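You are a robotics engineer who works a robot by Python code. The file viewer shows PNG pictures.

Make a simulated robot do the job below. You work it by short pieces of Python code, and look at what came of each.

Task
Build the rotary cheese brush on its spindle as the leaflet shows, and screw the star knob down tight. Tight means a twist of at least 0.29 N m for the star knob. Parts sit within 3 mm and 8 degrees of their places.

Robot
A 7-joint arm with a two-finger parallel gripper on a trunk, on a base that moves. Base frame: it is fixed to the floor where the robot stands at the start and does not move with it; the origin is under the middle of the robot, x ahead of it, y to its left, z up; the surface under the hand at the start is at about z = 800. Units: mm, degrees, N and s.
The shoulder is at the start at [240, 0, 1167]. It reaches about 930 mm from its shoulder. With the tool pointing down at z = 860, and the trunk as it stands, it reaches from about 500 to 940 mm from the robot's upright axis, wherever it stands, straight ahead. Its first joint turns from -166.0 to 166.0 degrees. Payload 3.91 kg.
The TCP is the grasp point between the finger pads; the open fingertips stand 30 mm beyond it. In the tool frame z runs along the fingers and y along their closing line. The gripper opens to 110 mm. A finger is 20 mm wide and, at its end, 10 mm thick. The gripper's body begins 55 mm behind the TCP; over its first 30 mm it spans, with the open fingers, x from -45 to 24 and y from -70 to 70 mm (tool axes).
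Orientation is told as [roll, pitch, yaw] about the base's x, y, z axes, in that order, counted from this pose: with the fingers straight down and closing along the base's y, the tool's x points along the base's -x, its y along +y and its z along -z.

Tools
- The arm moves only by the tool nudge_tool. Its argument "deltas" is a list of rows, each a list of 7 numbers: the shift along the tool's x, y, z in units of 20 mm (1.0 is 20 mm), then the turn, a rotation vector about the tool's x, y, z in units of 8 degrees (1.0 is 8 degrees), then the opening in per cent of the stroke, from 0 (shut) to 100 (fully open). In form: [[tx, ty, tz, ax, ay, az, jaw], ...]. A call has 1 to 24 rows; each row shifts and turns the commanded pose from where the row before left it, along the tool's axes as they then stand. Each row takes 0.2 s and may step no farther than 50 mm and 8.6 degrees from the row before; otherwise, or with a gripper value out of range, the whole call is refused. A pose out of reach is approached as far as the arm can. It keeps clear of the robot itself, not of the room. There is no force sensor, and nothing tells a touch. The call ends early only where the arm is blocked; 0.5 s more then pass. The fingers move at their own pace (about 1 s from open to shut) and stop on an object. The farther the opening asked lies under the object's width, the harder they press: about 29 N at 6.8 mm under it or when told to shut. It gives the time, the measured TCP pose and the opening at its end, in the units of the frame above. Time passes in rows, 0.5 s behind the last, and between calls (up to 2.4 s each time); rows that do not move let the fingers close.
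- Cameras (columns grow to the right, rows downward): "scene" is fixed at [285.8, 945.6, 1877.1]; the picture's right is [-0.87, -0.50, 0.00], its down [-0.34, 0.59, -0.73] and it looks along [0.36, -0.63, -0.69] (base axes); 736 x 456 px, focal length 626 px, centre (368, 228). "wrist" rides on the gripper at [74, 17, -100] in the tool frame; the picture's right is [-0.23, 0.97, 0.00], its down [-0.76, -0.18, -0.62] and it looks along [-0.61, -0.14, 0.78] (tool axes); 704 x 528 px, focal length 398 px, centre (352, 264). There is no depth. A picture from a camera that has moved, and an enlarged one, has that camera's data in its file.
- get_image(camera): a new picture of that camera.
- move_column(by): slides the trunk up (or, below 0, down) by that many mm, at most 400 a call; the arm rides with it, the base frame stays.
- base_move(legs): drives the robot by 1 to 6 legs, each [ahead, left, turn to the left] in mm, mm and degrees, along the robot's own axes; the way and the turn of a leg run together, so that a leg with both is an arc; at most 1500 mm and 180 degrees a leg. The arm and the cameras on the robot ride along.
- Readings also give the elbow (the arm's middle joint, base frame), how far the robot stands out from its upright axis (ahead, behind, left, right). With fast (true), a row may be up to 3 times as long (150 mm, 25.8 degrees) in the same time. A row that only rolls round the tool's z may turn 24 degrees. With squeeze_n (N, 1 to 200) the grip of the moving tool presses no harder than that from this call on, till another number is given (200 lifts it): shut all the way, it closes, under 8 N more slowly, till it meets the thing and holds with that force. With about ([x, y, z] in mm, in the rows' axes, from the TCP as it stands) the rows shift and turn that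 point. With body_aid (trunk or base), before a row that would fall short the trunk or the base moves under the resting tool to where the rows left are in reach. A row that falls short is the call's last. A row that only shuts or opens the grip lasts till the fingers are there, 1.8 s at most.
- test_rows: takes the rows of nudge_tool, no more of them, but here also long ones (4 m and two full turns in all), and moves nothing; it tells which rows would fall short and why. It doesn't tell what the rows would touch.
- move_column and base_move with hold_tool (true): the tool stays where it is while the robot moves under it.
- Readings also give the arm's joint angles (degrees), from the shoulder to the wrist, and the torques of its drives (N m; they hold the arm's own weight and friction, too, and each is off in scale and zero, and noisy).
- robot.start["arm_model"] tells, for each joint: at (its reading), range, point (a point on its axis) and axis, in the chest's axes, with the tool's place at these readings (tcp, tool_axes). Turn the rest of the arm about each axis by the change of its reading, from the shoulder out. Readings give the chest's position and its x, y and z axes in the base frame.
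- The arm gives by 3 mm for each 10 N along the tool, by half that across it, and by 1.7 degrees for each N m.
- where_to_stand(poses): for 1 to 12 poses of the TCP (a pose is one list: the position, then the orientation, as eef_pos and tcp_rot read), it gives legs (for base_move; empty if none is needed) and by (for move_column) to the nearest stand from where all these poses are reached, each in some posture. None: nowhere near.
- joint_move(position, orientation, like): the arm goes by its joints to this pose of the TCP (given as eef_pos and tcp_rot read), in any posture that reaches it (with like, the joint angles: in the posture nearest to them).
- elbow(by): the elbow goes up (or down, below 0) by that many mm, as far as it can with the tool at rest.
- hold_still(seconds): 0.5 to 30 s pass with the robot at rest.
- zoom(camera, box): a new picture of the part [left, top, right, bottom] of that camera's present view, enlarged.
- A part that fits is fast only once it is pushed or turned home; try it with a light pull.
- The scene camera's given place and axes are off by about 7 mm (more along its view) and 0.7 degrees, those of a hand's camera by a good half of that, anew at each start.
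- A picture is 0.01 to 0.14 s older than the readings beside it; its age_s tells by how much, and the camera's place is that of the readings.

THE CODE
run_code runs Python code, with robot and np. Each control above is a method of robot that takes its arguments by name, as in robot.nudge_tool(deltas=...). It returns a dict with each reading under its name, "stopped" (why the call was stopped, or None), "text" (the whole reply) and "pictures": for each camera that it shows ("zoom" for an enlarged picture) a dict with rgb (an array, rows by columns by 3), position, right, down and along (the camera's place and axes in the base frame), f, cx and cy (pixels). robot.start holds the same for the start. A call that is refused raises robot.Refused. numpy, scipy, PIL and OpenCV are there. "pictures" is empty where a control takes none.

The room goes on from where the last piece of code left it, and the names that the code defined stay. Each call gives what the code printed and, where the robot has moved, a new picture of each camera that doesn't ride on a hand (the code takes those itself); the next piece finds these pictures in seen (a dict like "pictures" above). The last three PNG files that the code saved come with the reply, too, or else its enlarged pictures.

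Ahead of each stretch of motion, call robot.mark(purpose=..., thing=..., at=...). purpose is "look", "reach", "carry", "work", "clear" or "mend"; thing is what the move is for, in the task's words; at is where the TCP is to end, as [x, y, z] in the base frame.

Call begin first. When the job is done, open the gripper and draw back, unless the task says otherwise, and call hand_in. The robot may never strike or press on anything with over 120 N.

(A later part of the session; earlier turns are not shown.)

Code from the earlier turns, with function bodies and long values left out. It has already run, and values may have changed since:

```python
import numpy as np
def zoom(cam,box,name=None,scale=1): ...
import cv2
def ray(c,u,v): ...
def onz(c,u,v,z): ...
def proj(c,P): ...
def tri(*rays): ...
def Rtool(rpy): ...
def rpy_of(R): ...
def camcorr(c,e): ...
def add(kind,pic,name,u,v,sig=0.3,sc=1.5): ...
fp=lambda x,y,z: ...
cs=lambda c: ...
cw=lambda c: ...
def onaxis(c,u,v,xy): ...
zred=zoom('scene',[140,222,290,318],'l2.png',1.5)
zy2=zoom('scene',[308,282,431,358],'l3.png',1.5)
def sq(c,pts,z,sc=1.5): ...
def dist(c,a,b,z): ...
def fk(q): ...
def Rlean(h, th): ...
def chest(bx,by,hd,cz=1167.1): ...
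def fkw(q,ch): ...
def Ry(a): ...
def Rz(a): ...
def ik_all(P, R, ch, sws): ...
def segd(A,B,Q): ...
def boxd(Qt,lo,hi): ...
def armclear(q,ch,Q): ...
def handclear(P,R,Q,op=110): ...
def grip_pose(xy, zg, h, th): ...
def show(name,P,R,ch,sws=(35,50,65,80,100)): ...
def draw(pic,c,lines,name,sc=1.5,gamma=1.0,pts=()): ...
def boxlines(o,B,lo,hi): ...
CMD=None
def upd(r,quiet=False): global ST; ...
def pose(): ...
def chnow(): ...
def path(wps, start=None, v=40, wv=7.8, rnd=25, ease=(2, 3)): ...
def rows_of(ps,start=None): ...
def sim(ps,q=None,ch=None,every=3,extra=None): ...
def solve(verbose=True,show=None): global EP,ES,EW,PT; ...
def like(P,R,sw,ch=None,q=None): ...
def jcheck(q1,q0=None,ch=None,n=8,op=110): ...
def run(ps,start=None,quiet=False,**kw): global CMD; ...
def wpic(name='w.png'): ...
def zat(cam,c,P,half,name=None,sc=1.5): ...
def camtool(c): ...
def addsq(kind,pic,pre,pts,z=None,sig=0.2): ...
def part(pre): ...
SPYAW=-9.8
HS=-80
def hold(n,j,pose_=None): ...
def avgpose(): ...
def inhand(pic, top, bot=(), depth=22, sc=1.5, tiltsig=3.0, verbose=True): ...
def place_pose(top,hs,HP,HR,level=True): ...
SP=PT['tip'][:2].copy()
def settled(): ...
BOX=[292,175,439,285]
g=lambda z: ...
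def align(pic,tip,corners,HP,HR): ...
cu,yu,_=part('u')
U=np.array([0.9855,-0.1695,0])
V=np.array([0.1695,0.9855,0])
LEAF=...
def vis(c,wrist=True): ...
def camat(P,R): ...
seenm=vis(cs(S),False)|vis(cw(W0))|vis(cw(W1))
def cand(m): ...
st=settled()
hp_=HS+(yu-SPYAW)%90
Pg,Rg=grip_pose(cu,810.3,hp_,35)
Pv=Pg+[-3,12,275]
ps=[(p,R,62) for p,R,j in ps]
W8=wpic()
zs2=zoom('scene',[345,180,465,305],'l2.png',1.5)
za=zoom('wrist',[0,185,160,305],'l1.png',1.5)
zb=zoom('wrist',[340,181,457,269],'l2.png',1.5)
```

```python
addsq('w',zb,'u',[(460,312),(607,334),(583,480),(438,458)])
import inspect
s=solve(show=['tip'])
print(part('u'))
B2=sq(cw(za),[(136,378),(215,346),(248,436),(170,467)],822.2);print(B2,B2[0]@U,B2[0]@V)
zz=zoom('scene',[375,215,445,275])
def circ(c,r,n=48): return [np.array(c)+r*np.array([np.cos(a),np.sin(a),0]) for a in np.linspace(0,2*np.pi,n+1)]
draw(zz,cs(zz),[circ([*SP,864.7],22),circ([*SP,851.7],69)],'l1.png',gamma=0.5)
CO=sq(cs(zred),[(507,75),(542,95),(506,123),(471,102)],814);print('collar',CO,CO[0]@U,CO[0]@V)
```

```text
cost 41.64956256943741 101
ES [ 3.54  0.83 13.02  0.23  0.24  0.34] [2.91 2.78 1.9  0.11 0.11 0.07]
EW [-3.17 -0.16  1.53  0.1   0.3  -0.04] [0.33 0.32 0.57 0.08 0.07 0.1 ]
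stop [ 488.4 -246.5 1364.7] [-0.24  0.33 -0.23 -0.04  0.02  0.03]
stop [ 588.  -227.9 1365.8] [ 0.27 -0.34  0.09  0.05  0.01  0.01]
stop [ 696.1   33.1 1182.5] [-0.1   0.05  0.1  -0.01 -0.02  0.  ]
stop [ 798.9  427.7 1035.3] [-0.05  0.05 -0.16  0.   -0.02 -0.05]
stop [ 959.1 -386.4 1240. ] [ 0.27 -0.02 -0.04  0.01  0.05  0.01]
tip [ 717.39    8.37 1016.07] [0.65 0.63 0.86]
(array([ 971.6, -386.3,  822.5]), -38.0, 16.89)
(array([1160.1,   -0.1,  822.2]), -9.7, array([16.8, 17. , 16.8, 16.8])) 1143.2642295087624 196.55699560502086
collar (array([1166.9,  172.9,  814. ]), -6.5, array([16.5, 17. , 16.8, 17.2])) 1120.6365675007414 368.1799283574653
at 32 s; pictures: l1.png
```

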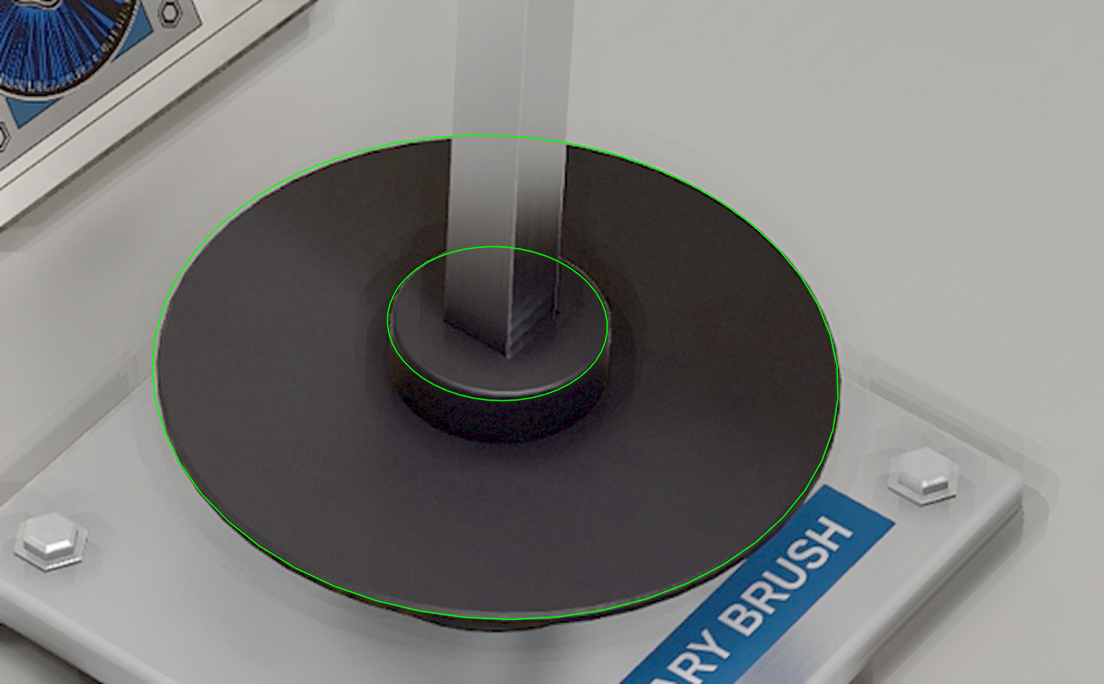

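```python
cu,yu,_=part('u');SP=PT['tip'][:2].copy();TIP=PT['tip'][2]
Pg,Rg=grip_pose(cu,810.3,HS+(yu-SPYAW)%90,35)
st=avgpose()
qq=sim(path([(Pg,Rg,62)],start=st),every=2)
Ppre=Pg+[0,0,60]
ql=like(Ppre,Rg,48);print(ql);jcheck(ql,n=6,op=62)
qq=sim(path([(Pg,Rg,62)],start=(Ppre,Rg)),ql)
Pa,Ra=grip_pose(SP,TIP+18,HS,35)
ps=path([(Pg+[-10,5,60],Rg,44),((830,-250,1040),Rlean(-45,35),44),(Pa+[20,-90,15],Ra,44),(Pa,Ra,44),(Pa-[0,0,158],Ra,44)],start=(Pg,Rg),v=35)
qq=sim(ps,qq)
```

```text
1 [ 961. -372. 1072.] [ -7. 104.  97.  75. 106.  70. -65.] dq 2 el [ 735.    8. 1248.] leaf 163 120 spn 123 344 
3 [ 962. -376.  997.] [ -6.  98. 101.  76. 112.  66. -69.] dq 3 el [ 741.    3. 1212.] leaf 142 117 spn 88 327 
5 [ 962. -380.  922.] [ -5.  92. 105.  73. 117.  61. -72.] dq 3 el [ 742.   -8. 1173.] leaf 119 119 spn 49 326 
7 [ 963. -383.  853.] [ -2.  87. 109.  69. 122.  57. -74.] dq 3 el [ 737.  -22. 1135.] leaf 98 122 spn 12 329 
8 [ 963. -384.  841.] [ -2.  86. 109.  67. 123.  56. -75.] dq 1 el [ 736.  -25. 1127.] leaf 95 124 spn 5 330 
[  4.6 105.  130.6  71.4  99.8  44.4 -79.6]
0.0 [ 962. -369. 1115.] [  0.  35. 162.] el [ 730.    9. 1267.] leaf 184 134 spn 143 361
0.17 [ 962. -380. 1076.] [  0.  35. 162.] el [ 730.   -3. 1262.] leaf 171 128 spn 138 353
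0.33 [ 962. -387. 1038.] [  0.  35. 162.] el [ 729.  -14. 1257.] leaf 162 129 spn 134 346
0.5 [ 962. -391. 1001.] [  0.  35. 162.] el [ 728.  -24. 1252.] leaf 157 132 spn 131 341
0.67 [ 962. -392.  965.] [  0.  35. 162.] el [ 726.  -35. 1247.] leaf 152 132 spn 129 337
0.83 [ 962. -389.  932.] [  0.  35. 162.] el [ 724.  -45. 1242.] leaf 141 128 spn 128 334
1.0 [ 963. -384.  901.] [  0.  35. 162.] el [ 722.  -54. 1237.] leaf 131 122 spn 128 330
2 [ 963. -384.  850.] [  6. 100. 133.  68. 104.  42. -83.] dq 2 el [ 724.  -65. 1205.] leaf 116 123 spn 99 330 
3 [ 963. -384.  841.] [  7.  99. 133.  67. 104.  41. -83.] dq 1 el [ 724.  -67. 1199.] leaf 113 124 spn 93 330 
2 [ 944. -368.  909.] [  2. 109. 131.  80. 102.  43. -83.] dq 6 el [ 723.  -36. 1260.] leaf 134 110 spn 149 306 
5 [ 888. -311.  974.] [-12. 123. 126. 102. 103.  36. -79.] dq 7 el [ 702.   41. 1343.] leaf 111 74 spn 199 230 
8 [ 832. -249. 1035.] [-34. 124. 106. 119.  99.  38. -61.] dq 7 el [ 678.  153. 1360.] leaf 145 86 spn 192 180 
11 [ 783. -162. 1060.] [-57. 124.  95. 130.  80.  32. -23.] dq 16 el [ 616.  258. 1364.] leaf 193 111 spn 131 124 
14 [ 737.  -70. 1076.] [-79. 119.  87. 136.  52.  38.  24.] dq 11 el [ 531.  340. 1345.] leaf 246 174 spn 104 79 
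17 [ 717.   14. 1049.] [-94. 111.  88. 138.  53.  46.  38.] dq 3 el [ 459.  390. 1297.] leaf 265 195 spn 92 20 
20 [716.  17. 948.] [-88. 108. 107. 138.  68.  34.  37.] dq 7 el [ 493.  391. 1267.] leaf 215 144 spn 26 19 
22 [716.  17. 906.] [-84. 106. 115. 137.  75.  30.  36.] dq 2 el [ 511.  390. 1250.] leaf 193 122 spn 22 7
at 32 s; pictures: none, as the robot has not moved
```

```python
robot.mark(purpose='reach',thing='first blue brush disc',at=Pg.round(0).tolist())
r=upd(robot.joint_move(position=Ppre.tolist(),orientation=rpy_of(Rg).tolist(),like=ql.tolist()))
W9=wpic()
za=zat('wrist',cw(W9),cu,50,'l1.png');print(camtool(za)[0],rpy_of(camtool(za)[1]))
```

```text
t 34.1 pos [963.3, -382.3, 900.3] rot [0.2, 35.0, 161.8] open 61.8 
  q [3.6, 104.5, 129.2, 71.7, 100.9, 45.1, -79.5] elbow [723.9, -51.5, 1232.9] 
  tau [0.07, 28.12, -4.48, -3.42, 0.65, 0.05, -0.04] base [152.4, 104.2, -10.0] chest [288.3, 76.8, 1165.9] stopped None
[ 963.9 -383.   900.7] [  0.2  35.1 161.7]
at 34 s; pictures: scene, w.png, l1.png
```

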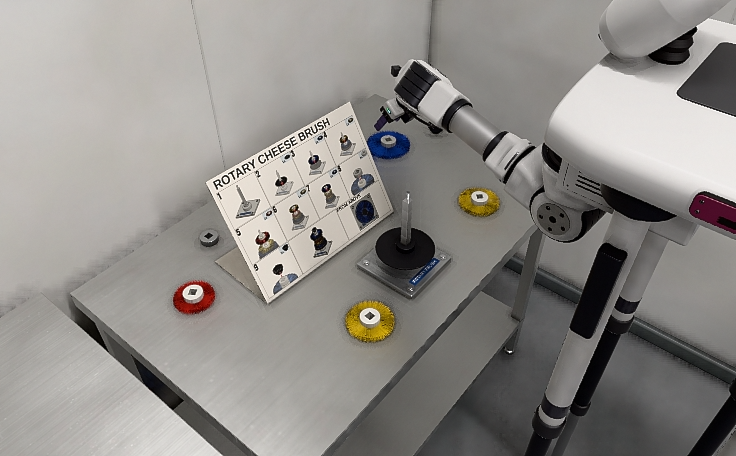

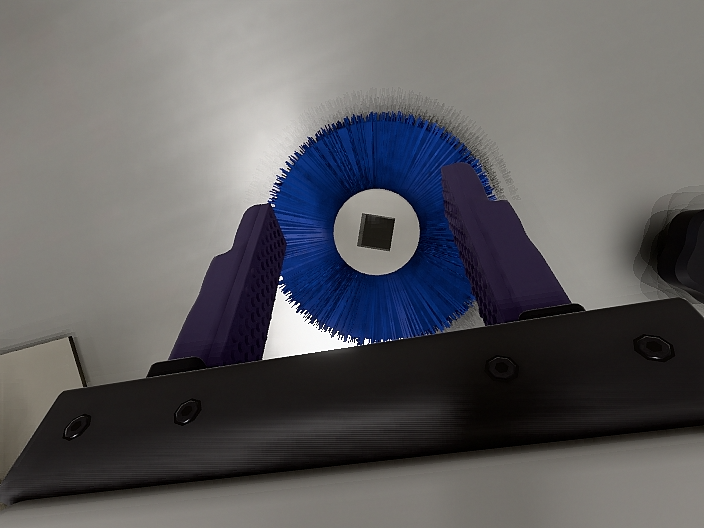

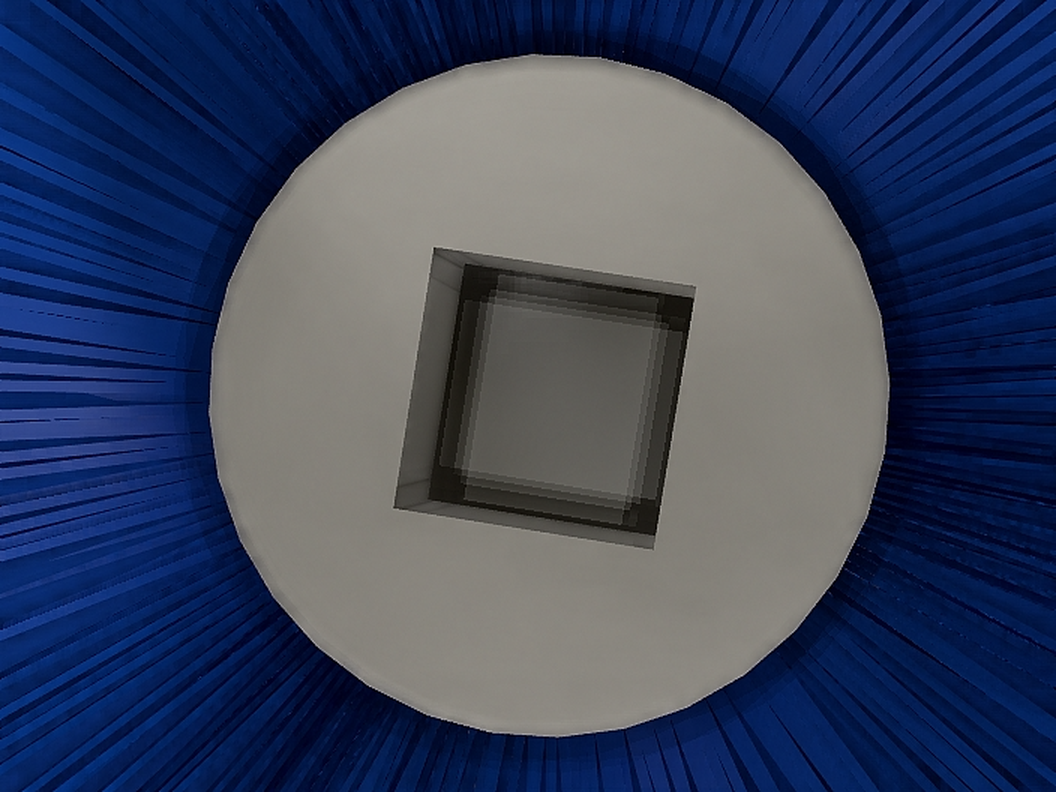

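```python
def worldpart(pic,hp,hr):
    Pt,Rt=camtool(pic);RH=Rt@hr;return Pt+Rt@hp,(np.degrees(np.arctan2(RH[1,0],RH[0,0]))+45)%90-45
def near90(h,ref): return ref+(h-ref+45)%90-45
def grasp(pic,c_,yaw,href,th,dz=12.0,hs=HS,name='',op=56,purpose='reach'):
    global Pg,Rg
    Pg,Rg=grip_pose(c_,c_[2]-dz,near90(hs+yaw-SPYAW,href),th)
    st=camtool(pic)
    ps=path([(Pg+[0,0,14],Rg,op+2,25),(Pg,Rg,op,9)],start=st,rnd=15)
    ps=[(p,R,op) for p,R,j in ps]+[(Pg,Rg,op),(Pg,Rg,0)]
    robot.mark(purpose=purpose,thing=name,at=Pg.round(0).tolist())
    return run(ps,st)
hp,hr=inhand(za,[(433,246),(696,286),(654,549),(393,508)],[(480,266),(680,296),(462,280),(431,485)])
c_,y_=worldpart(za,hp,hr);c_[2]=(c_[2]+822.4)/2
r=grasp(za,c_,y_,-18,35,name='first blue brush disc')
zb=zoom('wrist',BOX,'l1.png',1.5);print(camtool(zb)[0])
```

```text
hub top [ 971.35 -387.05  822.71] tilt [-0.15  0.08] yaw -37.87 in tool [-38.07   1.28  68.6 ] rms 0.26
t 36.5 pos [963.4, -384.0, 843.0] rot [0.0, 35.0, 162.0] open 42.6 
  q [3.2, 96.7, 125.8, 68.5, 109.1, 46.6, -81.0] elbow [732.1, -55.4, 1177.3] 
  tau [0.36, 24.76, -3.71, -2.04, 0.3, 0.43, 0.01] base [152.4, 104.2, -10.0] chest [287.4, 77.1, 1156.2] stopped None
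  err [0.3 0.3 2.1] [0.0, -0.0, 0.08]
[ 963.2 -383.   842.8]
at 37 s; pictures: scene, l1.png
```

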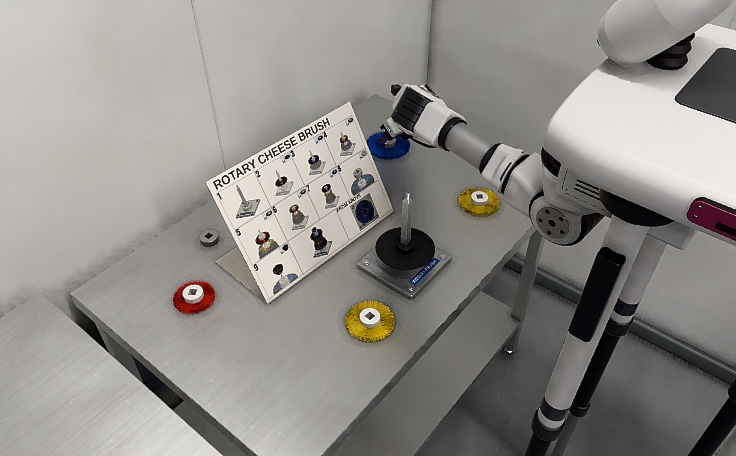

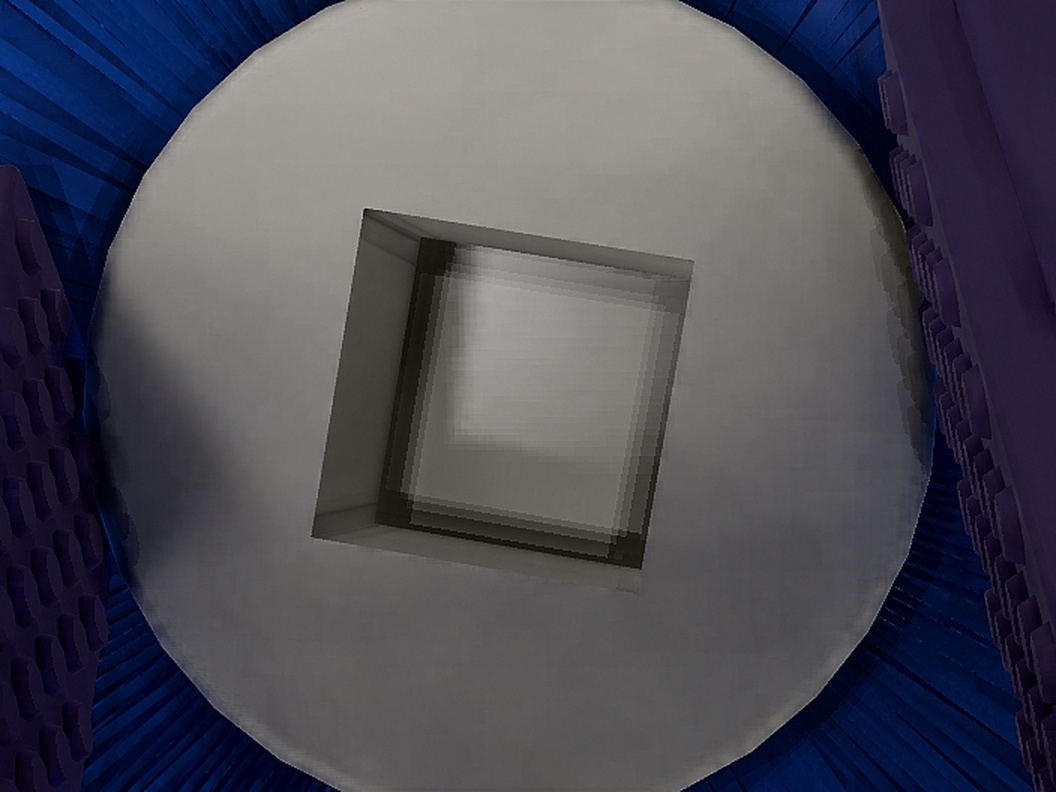

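```python
HP,HR=inhand(zb,[(363,208),(695,261),(638,593),(311,537)],[(440,241),(680,278),(417,255),(381,505)])
print('engagement',(camtool(zb)[1]@(HP-[-10,0,30]))[2])
def disccheck(ps,rad,depth):
    out=[]
    for p,R,j in ps:
        c_=p+R@HP; b=c_[2]-depth; d=np.maximum(np.linalg.norm(LEAF[:,:2]-c_[:2],axis=1)-rad,0); dz=np.maximum(np.maximum(b-LEAF[:,2],LEAF[:,2]-c_[2]),0)
        out.append((round(np.linalg.norm(c_[:2]-SP)-rad),round(b-TIP),round(np.hypot(d,dz).min())))
    print('(to axis, over tip, to leaflet)',out)
Pa,Ra=place_pose([*SP,TIP+22+8],HS,HP,HR);print(Pa,rpy_of(Ra))
st=camtool(zb)
ps=path([(st[0]+[-5,2,35],st[1],0,20),((825,-255,1030),Rlean(-45,35),0),(Pa+[25,-100,14],Rlean(-72,35),0),(Pa+[0,0,12],Ra,0,25),(Pa,Ra,0,10)],start=st,v=32,wv=6)
ps=[(p,R,0) for p,R,j in ps]
print(len(ps));qq=sim(ps,every=2);disccheck(ps,65,22)
print(robot.test_rows(deltas=rows_of(ps,st))['text'])
```

```text
hub top [ 971.52 -385.58  821.56] tilt [-0.28 -0.01] yaw -38.05 in tool [-5.1  -0.09 22.36] rms 0.69
engagement 9.070214275715127
[ 715.7   16.9 1067.3] [ -0.3  35.1 100. ]
23
1 [ 959. -381.  865.] [  2.  99. 125.  72. 108.  48. -81.] dq 2 el [ 731.  -43. 1195.] leaf 115 120 spn 81 325 
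3 [ 935. -359.  904.] [ -4. 106. 123.  84. 108.  47. -81.] dq 7 el [ 732.   -6. 1237.] leaf 125 100 spn 123 293 
5 [ 900. -326.  944.] [-12. 113. 120.  97. 108.  44. -79.] dq 6 el [ 724.   42. 1283.] leaf 109 75 spn 167 247 
7 [ 865. -293.  984.] [-21. 121. 116. 109. 105.  40. -74.] dq 5 el [ 704.   87. 1326.] leaf 116 77 spn 180 207 
9 [ 831. -259. 1022.] [-32. 124. 107. 118. 100.  39. -64.] dq 6 el [ 681.  141. 1349.] leaf 142 100 spn 186 179 
11 [ 803. -210. 1044.] [-46. 124.  99. 126.  94.  37. -48.] dq 9 el [ 652.  207. 1353.] leaf 167 111 spn 161 150 
13 [ 776. -156. 1060.] [-60. 124.  92. 132.  80.  34. -26.] dq 12 el [ 606.  266. 1356.] leaf 201 133 spn 126 116 
15 [ 750. -102. 1075.] [-74. 123.  86. 136.  62.  34.   2.] dq 14 el [ 550.  313. 1356.] leaf 236 172 spn 110 88 
17 [ 733.  -52. 1081.] [-84. 119.  83. 137.  53.  40.  20.] dq 6 el [ 504.  352. 1333.] leaf 259 200 spn 107 77 
19 [ 721.   -6. 1080.] [-92. 112.  81. 137.  51.  48.  31.] dq 5 el [ 465.  383. 1297.] leaf 275 220 spn 113 41 
21 [ 716.   17. 1071.] [-95. 109.  81. 137.  51.  51.  36.] dq 1 el [ 448.  394. 1280.] leaf 278 225 spn 113 25 
22 [ 716.   17. 1067.] [-95. 109.  82. 138.  51.  51.  36.] dq 1 el [ 448.  394. 1279.] leaf 277 223 spn 110 22 
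(to axis, over tip, to leaflet) [(403, -210, 198), (400, -194, 190), (389, -175, 175), (369, -155, 152), (346, -135, 128), (324, -115, 107), (301, -95, 89), (279, -75, 76), (256, -56, 67), (233, -37, 65), (207, -24, 63), (177, -16, 65), (148, -8, 73), (118, 0, 87), (88, 8, 105), (58, 16, 126), (31, 21, 143), (6, 21, 154), (-18, 21, 163), (-42, 20, 173), (-60, 17, 179), (-65, 11, 178), (-65, 8, 176)]
every row is in reach
at 37 s; pictures: scene
```

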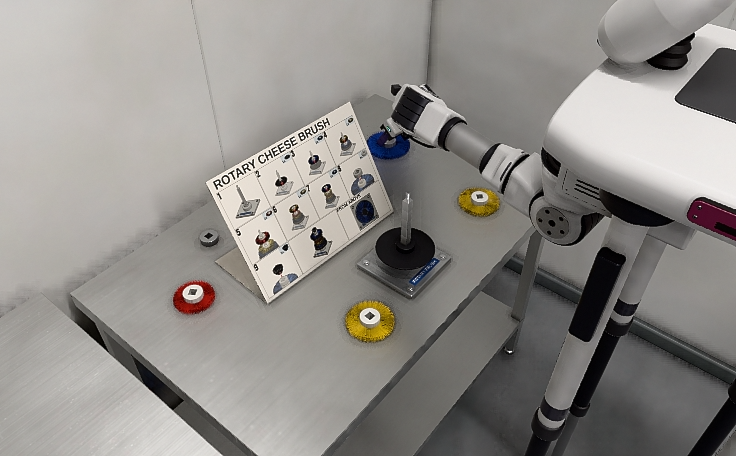

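```python
robot.mark(purpose='carry',thing='first blue brush disc',at=[716,17,917])
r=run([(st[0]+[0,0,d],st[1],0) for d in (4,10,14)],st)
zc=zoom('wrist',BOX,'l1.png',1.5);print(camtool(zc)[0])
def shift(a_,b_):
    out=[]
    for (x0,y0) in ((212,110),(430,145),(180,330)):
        A_=g(a_)[y0:y0+56,x0:x0+56];B_=g(b_)[y0:y0+56,x0:x0+56]
        out.append(np.round(cv2.phaseCorrelate(A_.copy(),B_.copy(),cv2.createHanningWindow((56,56),cv2.CV_32F))[0],2).tolist())
    return out
print(shift(zb,zc))
```

```text
t 37.4 pos [961.8, -383.7, 854.1] rot [-0.3, 34.8, 161.9] open 42.6 
  q [2.8, 97.8, 125.2, 69.1, 108.0, 47.5, -80.1] elbow [730.5, -47.1, 1184.6] 
  tau [0.55, 28.64, -4.81, -2.65, 0.61, -0.1, 0.09] base [152.4, 104.2, -10.0] chest [287.7, 76.9, 1156.1] stopped None
  err [-1.4 -0.7 -2.7] [0.37, 0.35, 0.11]
[ 962.8 -383.3  855.2]
[[0.06, 0.04], [0.06, -0.06], [0.05, -0.13]]
at 37 s; pictures: scene, l1.png
```

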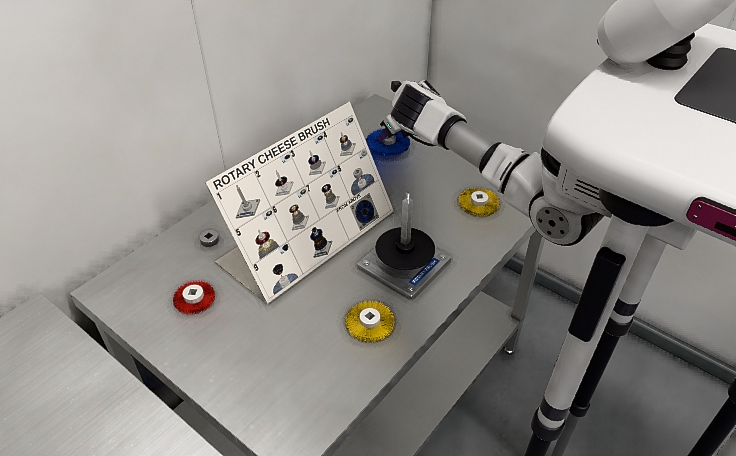

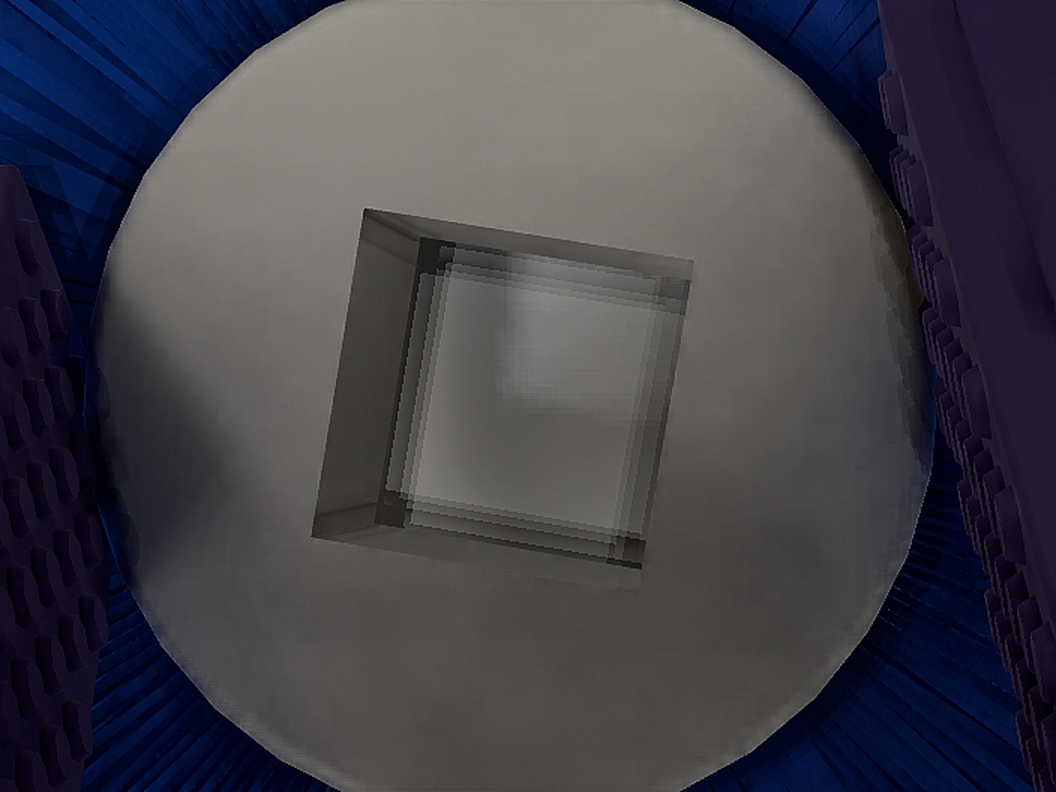

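```python
st=avgpose()
ps=path([(st[0]+[-8,5,25],st[1],0,22),((825,-255,1030),Rlean(-45,35),0),(Pa+[25,-100,14],Rlean(-72,35),0),(Pa+[0,0,12],Ra,0,25),(Pa,Ra,0,10)],start=st,v=32,wv=6)
ps=[(p,R,0) for p,R,j in ps]
r=run(ps,st)
za=zoom('wrist',BOX,'l1.png',1.5)
print(camtool(za)[0],rpy_of(camtool(za)[1]),proj(cw(za),PT['tip'])*1.5,shift(zb,za))
```

```text
t 42.2 pos [715.1, 15.1, 1068.2] rot [-0.6, 35.3, 99.8] open 42.6 
  q [-92.6, 92.1, 77.4, 138.3, 65.0, 64.2, 25.7] elbow [468.2, 414.4, 1184.2] 
  tau [1.27, 13.87, -5.46, -1.12, -0.25, -0.78, 0.0] base [152.4, 104.2, -10.0] chest [288.7, 78.1, 1165.1] stopped None
  err [-0.6 -1.8  0.9] [-0.12, -0.24, -0.07]
[ 716.2   15.6 1067.4] [-0.5 35.4 99.9] [564.2 430.2] [[0.68, 0.83], [0.19, 1.15], [0.33, 0.72]]
at 42 s; pictures: scene, l1.png
```

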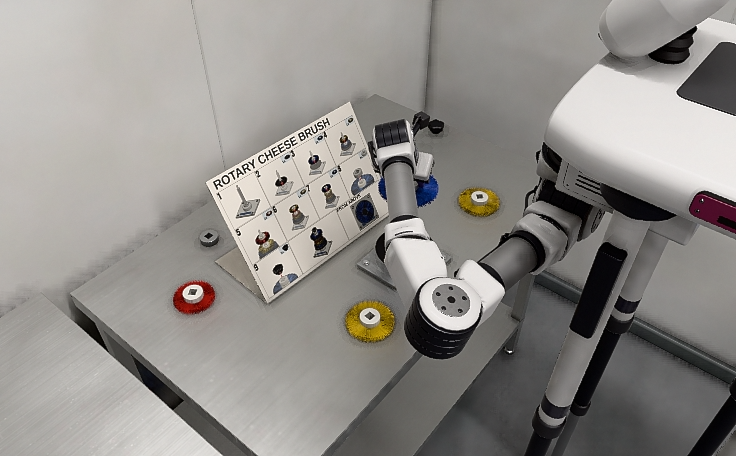

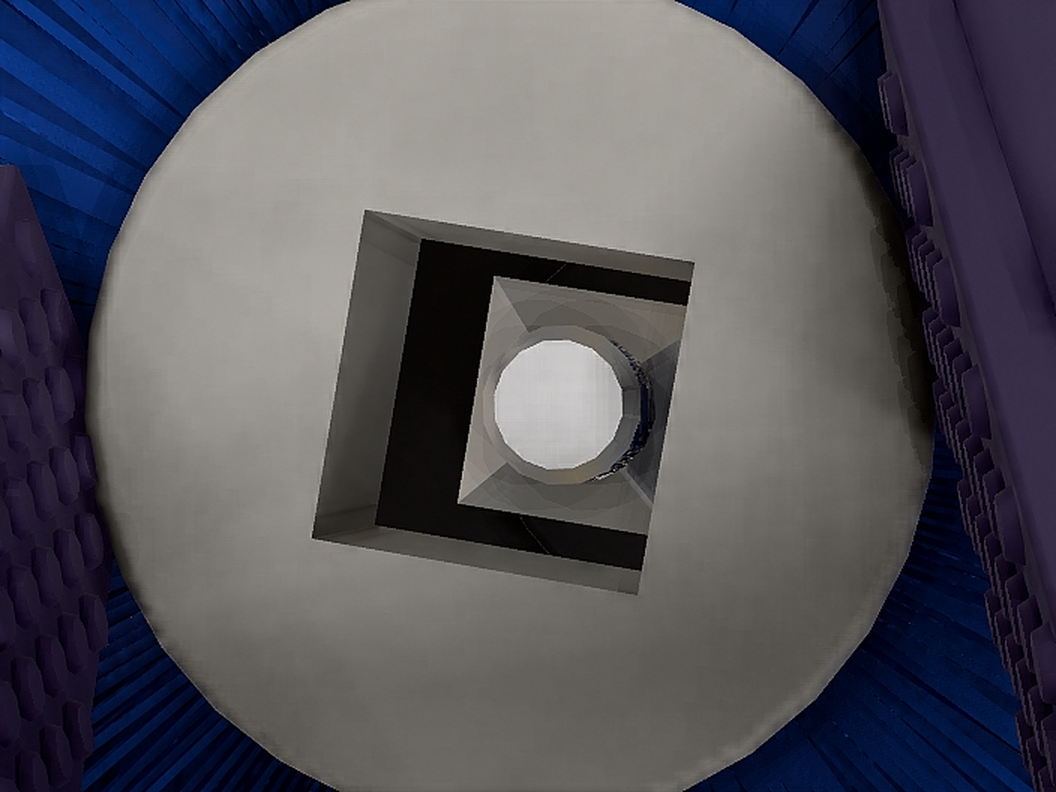

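```python
HP,HR=inhand(za,[(365,210),(695,263),(638,595),(312,538)],[(440,242),(680,279),(418,255),(378,510),(400,529),(630,568)])
T,yw=align(za,(558,404),[(494,276),(458,503)],HP,HR)
def lower(pic,T,seat,depth=22,comp=(0.5,1.2),hs=HS,name='',op=62,press=0.5,release=True):
    st=camtool(pic); Pa,Ra=place_pose([T[0],T[1],TIP+depth+8],hs,HP,HR)
    tot=TIP+8-seat+press; print('descent',round(tot,1),'camera over tip at end',round(cw(pic)['position'][2]-TIP-(st[0][2]-Pa[2])-tot,1))
    ds=[4,11,18,24,30,37]; rest=tot-37
    if rest>25:
        n=int(np.ceil((rest-9)/20))+1; u_=np.arange(1,n+1)/n; ds+=list(37+(rest-3)*(0.5*u_+0.5*(3*u_**2-2*u_**3)))+[tot]
    else:
        n=max(1,int(np.ceil(tot/6))); ds=list(np.arange(1,n+1)/n*tot)
    ps=[(Pa+[comp[0]*d/150,comp[1]*d/150,-d],Ra,0) for d in ds]
    if release: ps+=[(ps[-1][0],Ra,0),(ps[-1][0],Ra,op)]
    robot.mark(purpose='carry',thing=name,at=ps[-1][0].round(0).tolist())
    return run(ps,st)
r=lower(za,T,865.5,name='first blue brush disc')
W10=wpic();print(camtool(W10)[0])
```

```text
hub top [ 717.97    7.1  1045.8 ] tilt [-0.34 -0.39] yaw -9.98 in tool [-5.4  -0.11 22.64] rms 0.33
tip [ 717.75    6.78 1016.07] hub top [ 717.97    7.1  1045.8 ] hub axis [-0.007, 0.006, 1.0] yaw spindle -9.563728164742201 hub -9.976538346311031 side 15.905295031052741 cam above tip [-15.8    2.64 175.05]
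descent 159.1 camera over tip at end 16.3
t 45.8 pos [713.5, 15.8, 911.8] rot [0.1, 34.9, 100.7] open 60.9 
  q [-93.1, 83.6, 104.1, 137.5, 88.3, 53.8, 29.5] elbow [464.3, 409.6, 1116.3] 
  tau [1.14, 14.95, -2.74, 0.95, 0.42, 0.46, -0.1] base [152.4, 104.2, -10.0] chest [288.2, 78.2, 1165.2] stopped None
  err [-3.1 -0.6  3.2] [0.04, 0.17, 0.29]
[714.7  17.2 912.1]
at 46 s; pictures: scene, w.png
```

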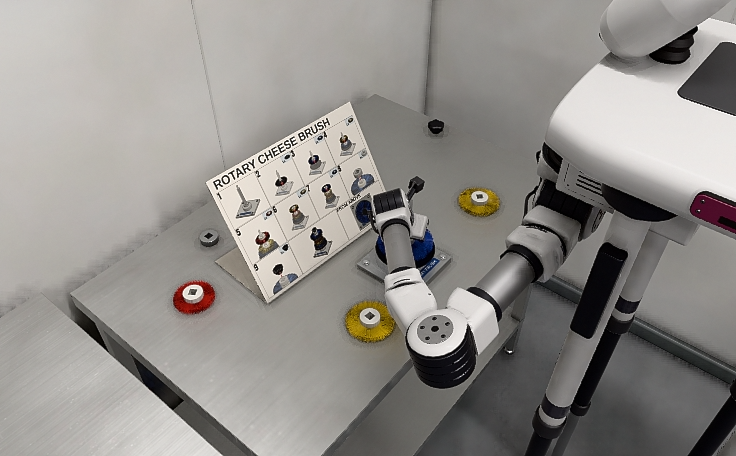

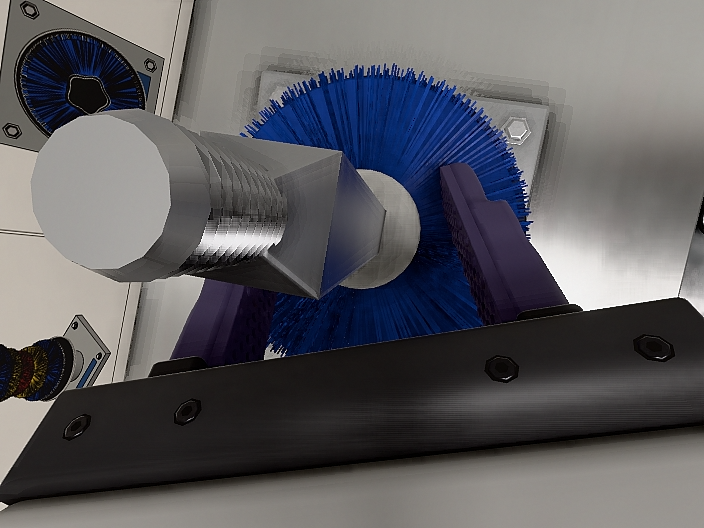

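```python
cy,yy,_=sq(cs(zy2),[(554,265),(605,304),(556,345),(505,304)],822.4);print(cy,yy)
Pg,Rg=grip_pose(cy,812,HS+yy-SPYAW,35)
st=(CMD[0]+[-1.5,0,1],CMD[1])
Ppre=Pg+[0,0,45]
ps=path([(st[0]+[-1,10,25],st[1],62,18),(st[0]+[-8,90,32],st[1],62),(Ppre+[0,-8,22],Rg,62),(Ppre,Rg,62,20)],start=st,v=38)
ps=[(p,R,62) for p,R,j in ps]
print(len(ps));qq=sim(ps,every=2)
robot.mark(purpose='reach',thing='first yellow brush disc',at=Pg.round(0).tolist())
r=run(ps,st)
W11=wpic()
za=zat('wrist',cw(W11),cy,50,'l1.png');print(camtool(za)[0],rpy_of(camtool(za)[1]))
zz=zoom('scene',[365,205,445,275])
draw(zz,cs(zz),[circ([*SP,887.5],22)],'l2.png',gamma=0.7)
```

```text
[701.1 201.3 822.4] -15.0
10
1 [714.  26. 926.] [-94.  85. 102. 138.  85.  55.  31.] dq 3 el [ 457.  413. 1125.] leaf 207 129 spn 31 28 
3 [710.  77. 939.] [-102.   86.   99.  136.   77.   59.   42.] dq 7 el [ 409.  420. 1132.] leaf 228 150 spn 83 51 
5 [705. 143. 929.] [-109.   85.   99.  130.   71.   65.   57.] dq 8 el [ 365.  420. 1126.] leaf 240 164 spn 148 110 
7 [701. 198. 905.] [-112.   83.  101.  123.   69.   70.   70.] dq 6 el [ 345.  417. 1114.] leaf 240 167 spn 203 154 
9 [700. 210. 887.] [-113.   82.  103.  120.   70.   71.   73.] dq 1 el [ 343.  415. 1106.] leaf 234 162 spn 215 164 
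t 48.1 pos [699.6, 210.8, 887.0] rot [0.1, 35.1, 95.3] open 61.5 
  q [-113.1, 81.3, 103.3, 120.3, 70.5, 70.6, 73.6] elbow [342.6, 413.3, 1107.4] 
  tau [0.57, 17.06, -5.8, 2.0, -0.36, -0.24, -0.03] base [152.4, 104.2, -10.0] chest [287.5, 76.0, 1169.4] stopped None
  err [-0.8  0.9 -0.3] [-0.11, 0.07, 0.44]
[699.1 210.9 886.1] [ 0.1 35.1 95.1]
at 48 s; pictures: scene, w.png, l1.png, l2.png
```

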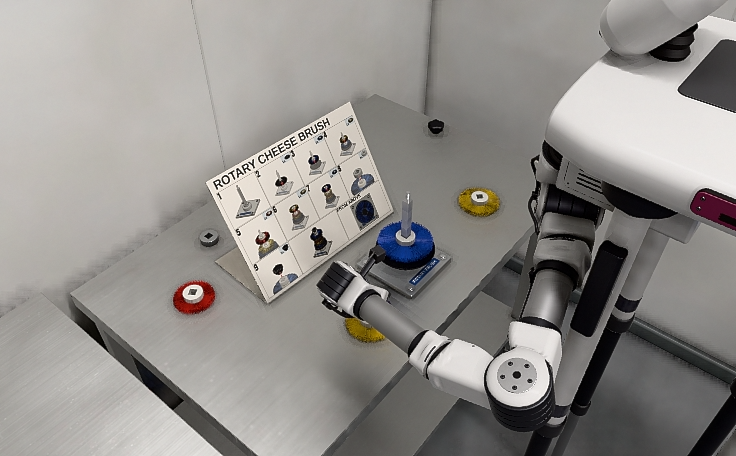

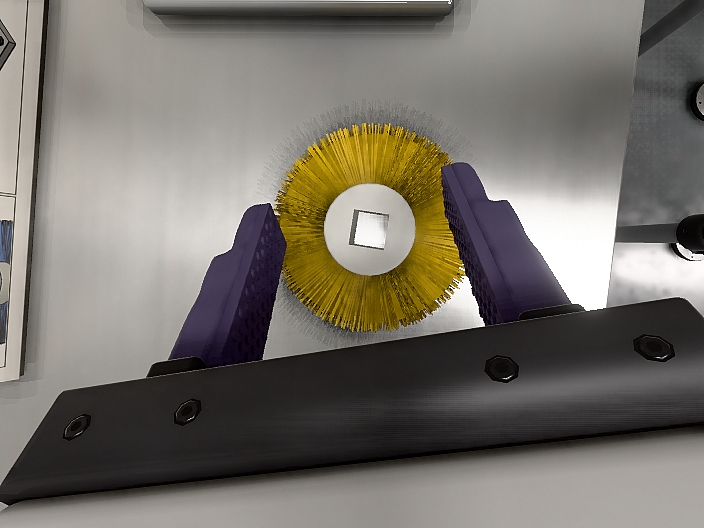

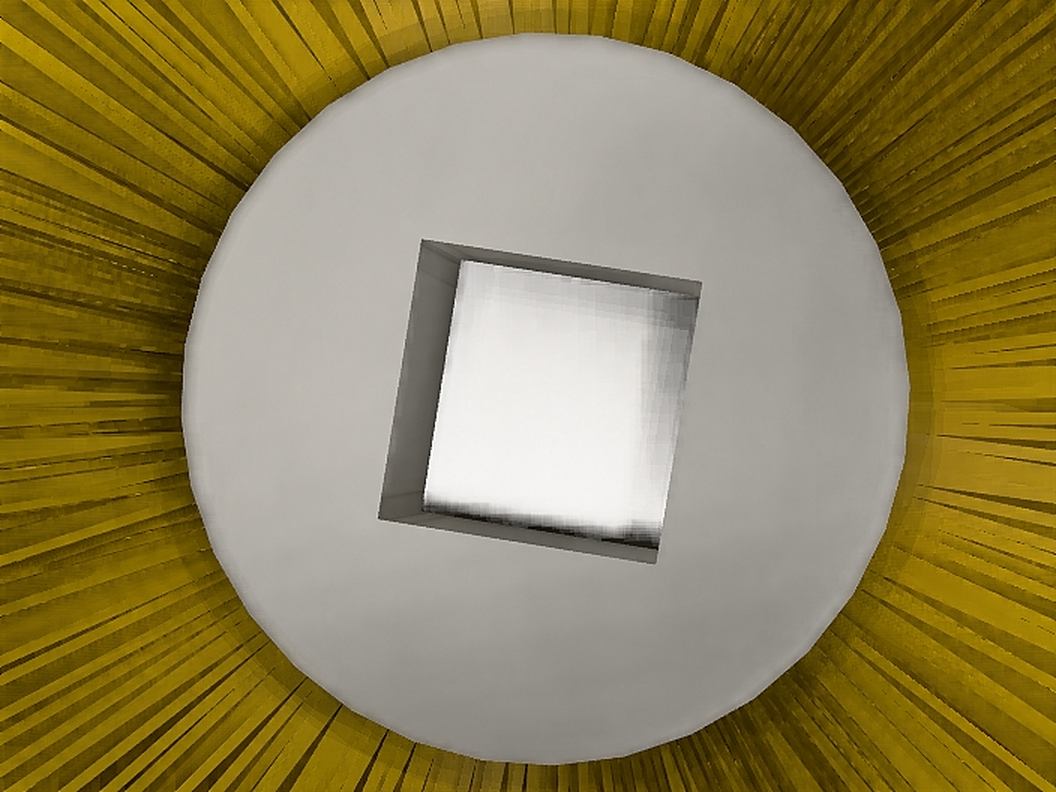

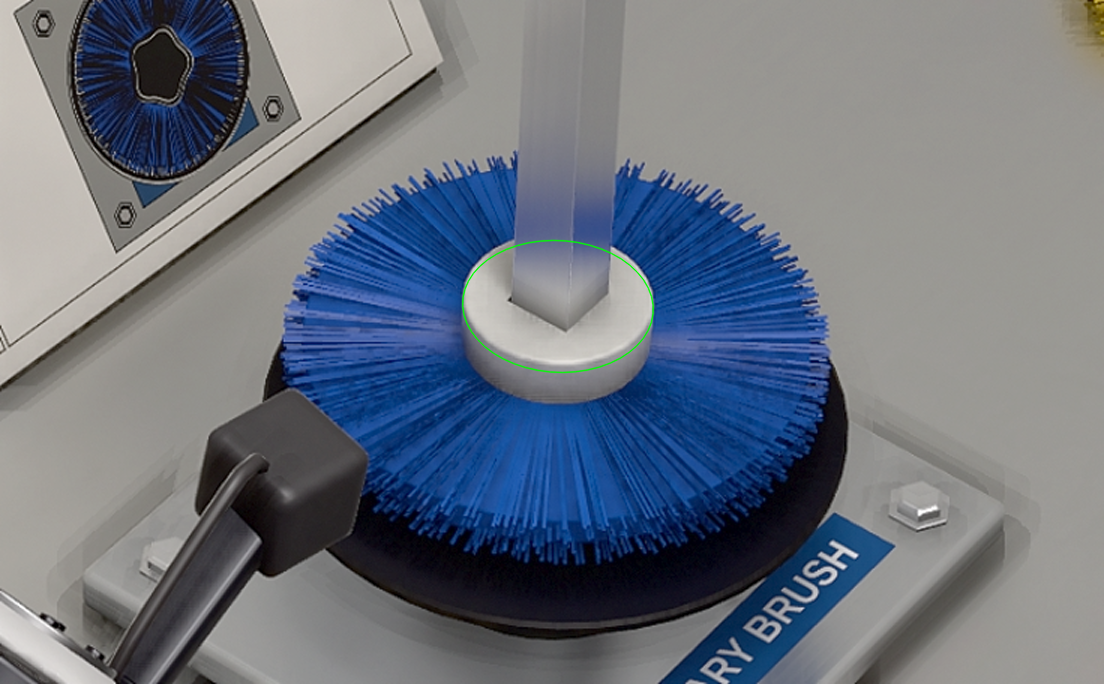

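```python
hp,hr=inhand(za,[(421,238),(702,281),(657,564),(378,519)],[(480,262),(680,293),(459,275),(425,495)])
c_,y_=worldpart(za,hp,hr)
r=grasp(za,c_,y_,-85,35,dz=11.0,name='first yellow brush disc')
zb=zoom('wrist',BOX,'l1.png',1.5);print(camtool(zb)[0])
```

```text
hub top [700.81 201.15 821.21] tilt [-0.04  0.17] yaw -14.59 in tool [-29.27  -0.97  58.78] rms 0.26
t 50.5 pos [701.5, 210.2, 843.9] rot [0.1, 34.9, 95.0] open 42.6 
  q [-111.9, 78.5, 108.0, 117.2, 74.4, 68.1, 75.8] elbow [349.8, 410.0, 1083.4] 
  tau [0.88, 15.99, -4.48, 0.98, 0.33, -0.03, 0.06] base [152.4, 104.2, -10.0] chest [287.1, 75.9, 1169.5] stopped None
  err [1.5 0.4 3.4] [0.09, 0.09, -0.27]
[702.7 210.9 844. ]
at 51 s; pictures: scene, l1.png
```

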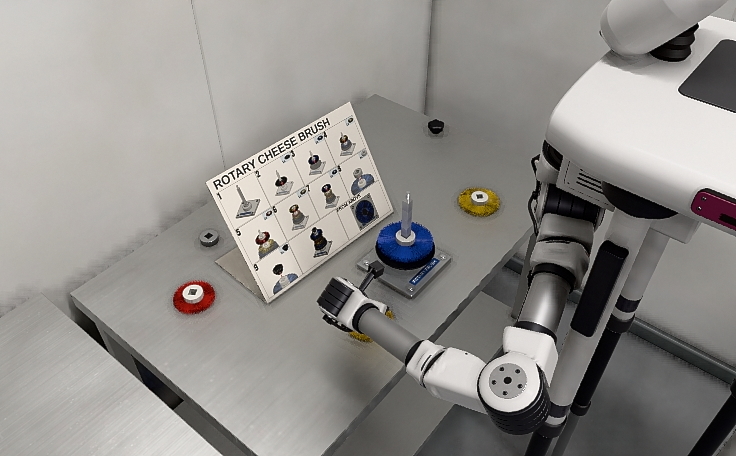

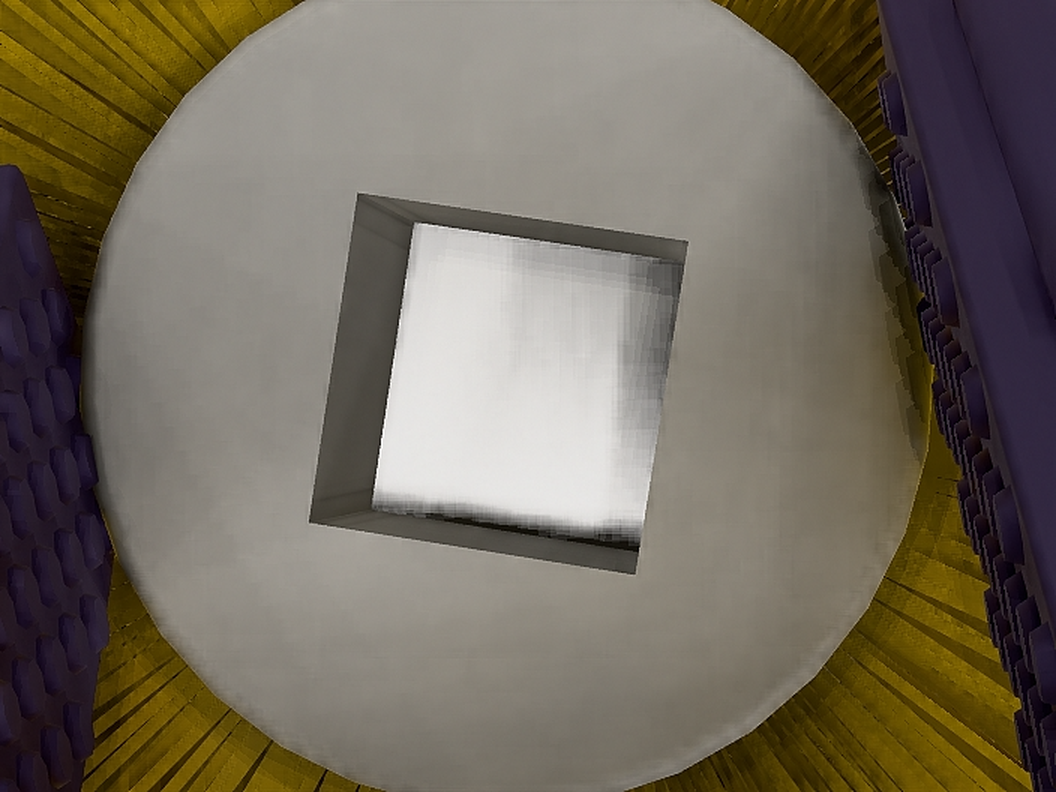

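```python
HP,HR=inhand(zb,[(358,193),(689,241),(636,574),(309,522)],[(430,224),(670,260),(410,245),(374,490),(400,514),(625,548)])
print('engagement',(camtool(zb)[1]@(HP-[-10,0,30]))[2])
Pa,Ra=place_pose([*SP,TIP+22+8],HS,HP,HR);print(Pa,rpy_of(Ra))
st=(CMD[0]+[1,0.3,0.8],CMD[1])
ps=path([(st[0]+[0,-2,35],st[1],0,20),((708,150,1020),Ra,0),(Pa+[-3,80,14],Ra,0),(Pa+[0,0,12],Ra,0,25),(Pa,Ra,0,10)],start=st,v=32,wv=6)
ps=[(p,R,0) for p,R,j in ps]
print(len(ps));qq=sim(ps,every=4);disccheck(ps,54,22)
robot.mark(purpose='carry',thing='first yellow brush disc',at=[716,17,933])
r=run(ps,st)
za=zoom('wrist',BOX,'l1.png',1.5)
print(camtool(za)[0],rpy_of(camtool(za)[1]),proj(cw(za),PT['tip'])*1.5,shift(zb,za))
```

```text
hub top [703.65 201.4  822.39] tilt [-0.29 -0.02] yaw -14.43 in tool [-4.59 -0.15 23.2 ] rms 0.3
engagement 8.672825205559018
[ 715.7   17.7 1067.8] [ 0.2 34.7 99.7]
16
3 [703. 194. 912.] [-112.   83.  101.  123.   69.   70.   69.] dq 4 el [ 346.  415. 1119.] leaf 242 193 spn 198 151 
7 [ 708.  145. 1023.] [-109.   91.   86.  131.   60.   70.   53.] dq 4 el [ 365.  420. 1176.] leaf 286 234 spn 173 109 
11 [ 714.   62. 1081.] [-100.   97.   78.  135.   56.   65.   38.] dq 4 el [ 423.  414. 1223.] leaf 294 241 spn 146 56 
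15 [ 716.   18. 1068.] [-94. 100.  81. 138.  60.  58.  31.] dq 1 el [ 460.  406. 1235.] leaf 276 223 spn 111 22 
(to axis, over tip, to leaflet) [(138, -212, 146), (137, -196, 146), (132, -174, 149), (122, -147, 155), (111, -119, 166), (99, -91, 176), (88, -63, 187), (74, -36, 196), (55, -12, 203), (35, 9, 208), (14, 20, 209), (-9, 21, 203), (-32, 20, 197), (-49, 17, 192), (-54, 11, 187), (-54, 8, 186)]
t 54.8 pos [715.0, 17.0, 1067.0] rot [0.0, 34.3, 99.7] open 42.6 
  q [-93.4, 99.5, 80.9, 137.7, 60.5, 58.3, 29.9] elbow [464.2, 406.8, 1231.7] 
  tau [0.61, 13.44, -5.16, -1.07, -0.07, -0.89, -0.03] base [152.4, 104.2, -10.0] chest [287.5, 76.0, 1169.4] stopped None
  err [-0.7 -0.7 -0.8] [0.43, -0.06, 0.07]
[ 718.4   16.6 1066.8] [ 0.1 34.5 99.7] [588.5 401.7] [[0.09, 0.29], [-0.28, 0.33], [-0.04, 0.35]]
at 55 s; pictures: scene, l1.png
```

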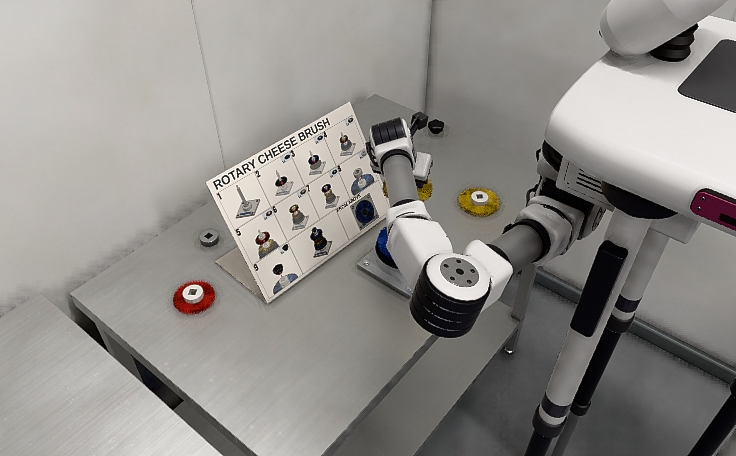

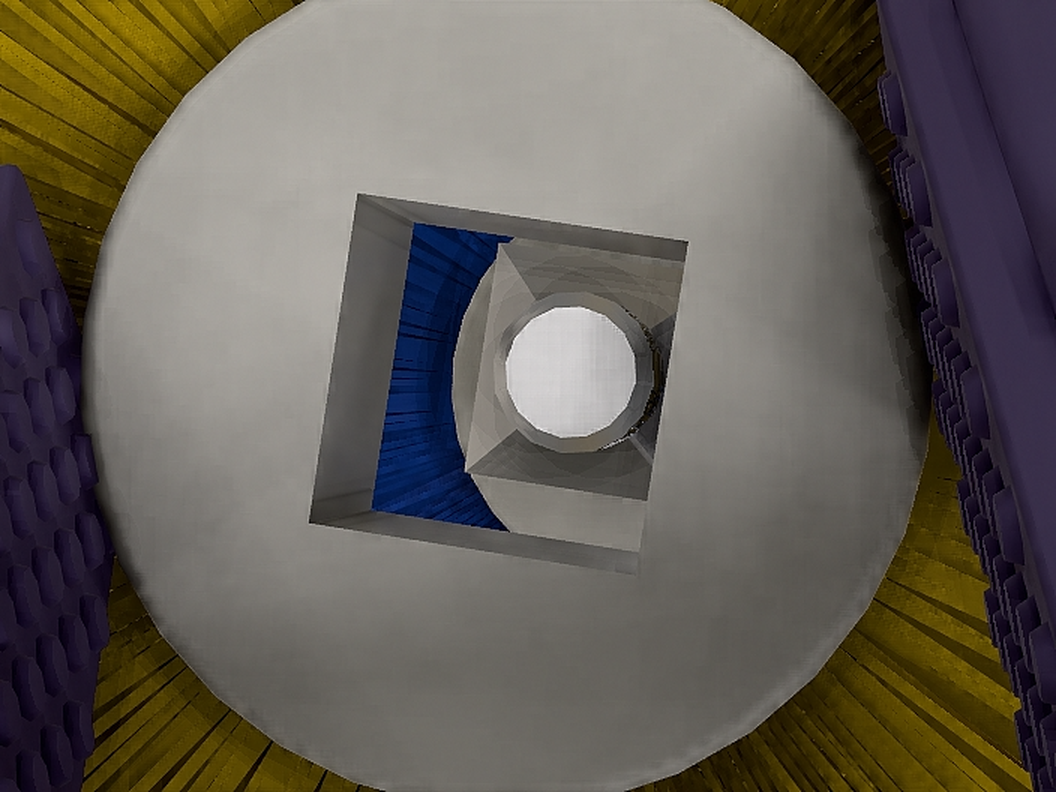

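```python
T,yw=align(za,(571,372),[(498,243),(465,471)],HP,HR)
r=lower(za,T,889,name='first yellow brush disc',press=-0.5,comp=(1.0,0.6))
W12=wpic();print(camtool(W12)[0])
```

```text
tip [ 718.42    6.54 1016.07] hub top [ 720.05    7.43 1045.06] hub axis [-0.0, -0.004, 1.0] yaw spindle -9.362187891262195 hub -9.767997993025844 side 15.841633021001568 cam above tip [-12.97   2.36 174.51]
descent 134.6 camera over tip at end 40.9
t 58.3 pos [714.9, 15.4, 935.7] rot [0.1, 34.6, 99.6] open 61.3 
  q [-90.8, 93.0, 103.7, 137.9, 80.8, 47.5, 30.9] elbow [479.4, 409.1, 1180.1] 
  tau [1.29, 14.1, -4.26, -0.55, 0.43, -0.37, 0.08] base [152.4, 104.2, -10.0] chest [287.0, 76.1, 1169.5] stopped None
  err [-2.7 -1.   2.5] [0.12, -0.03, -0.09]
[715.8  15.6 934.6]
at 58 s; pictures: scene, w.png
```

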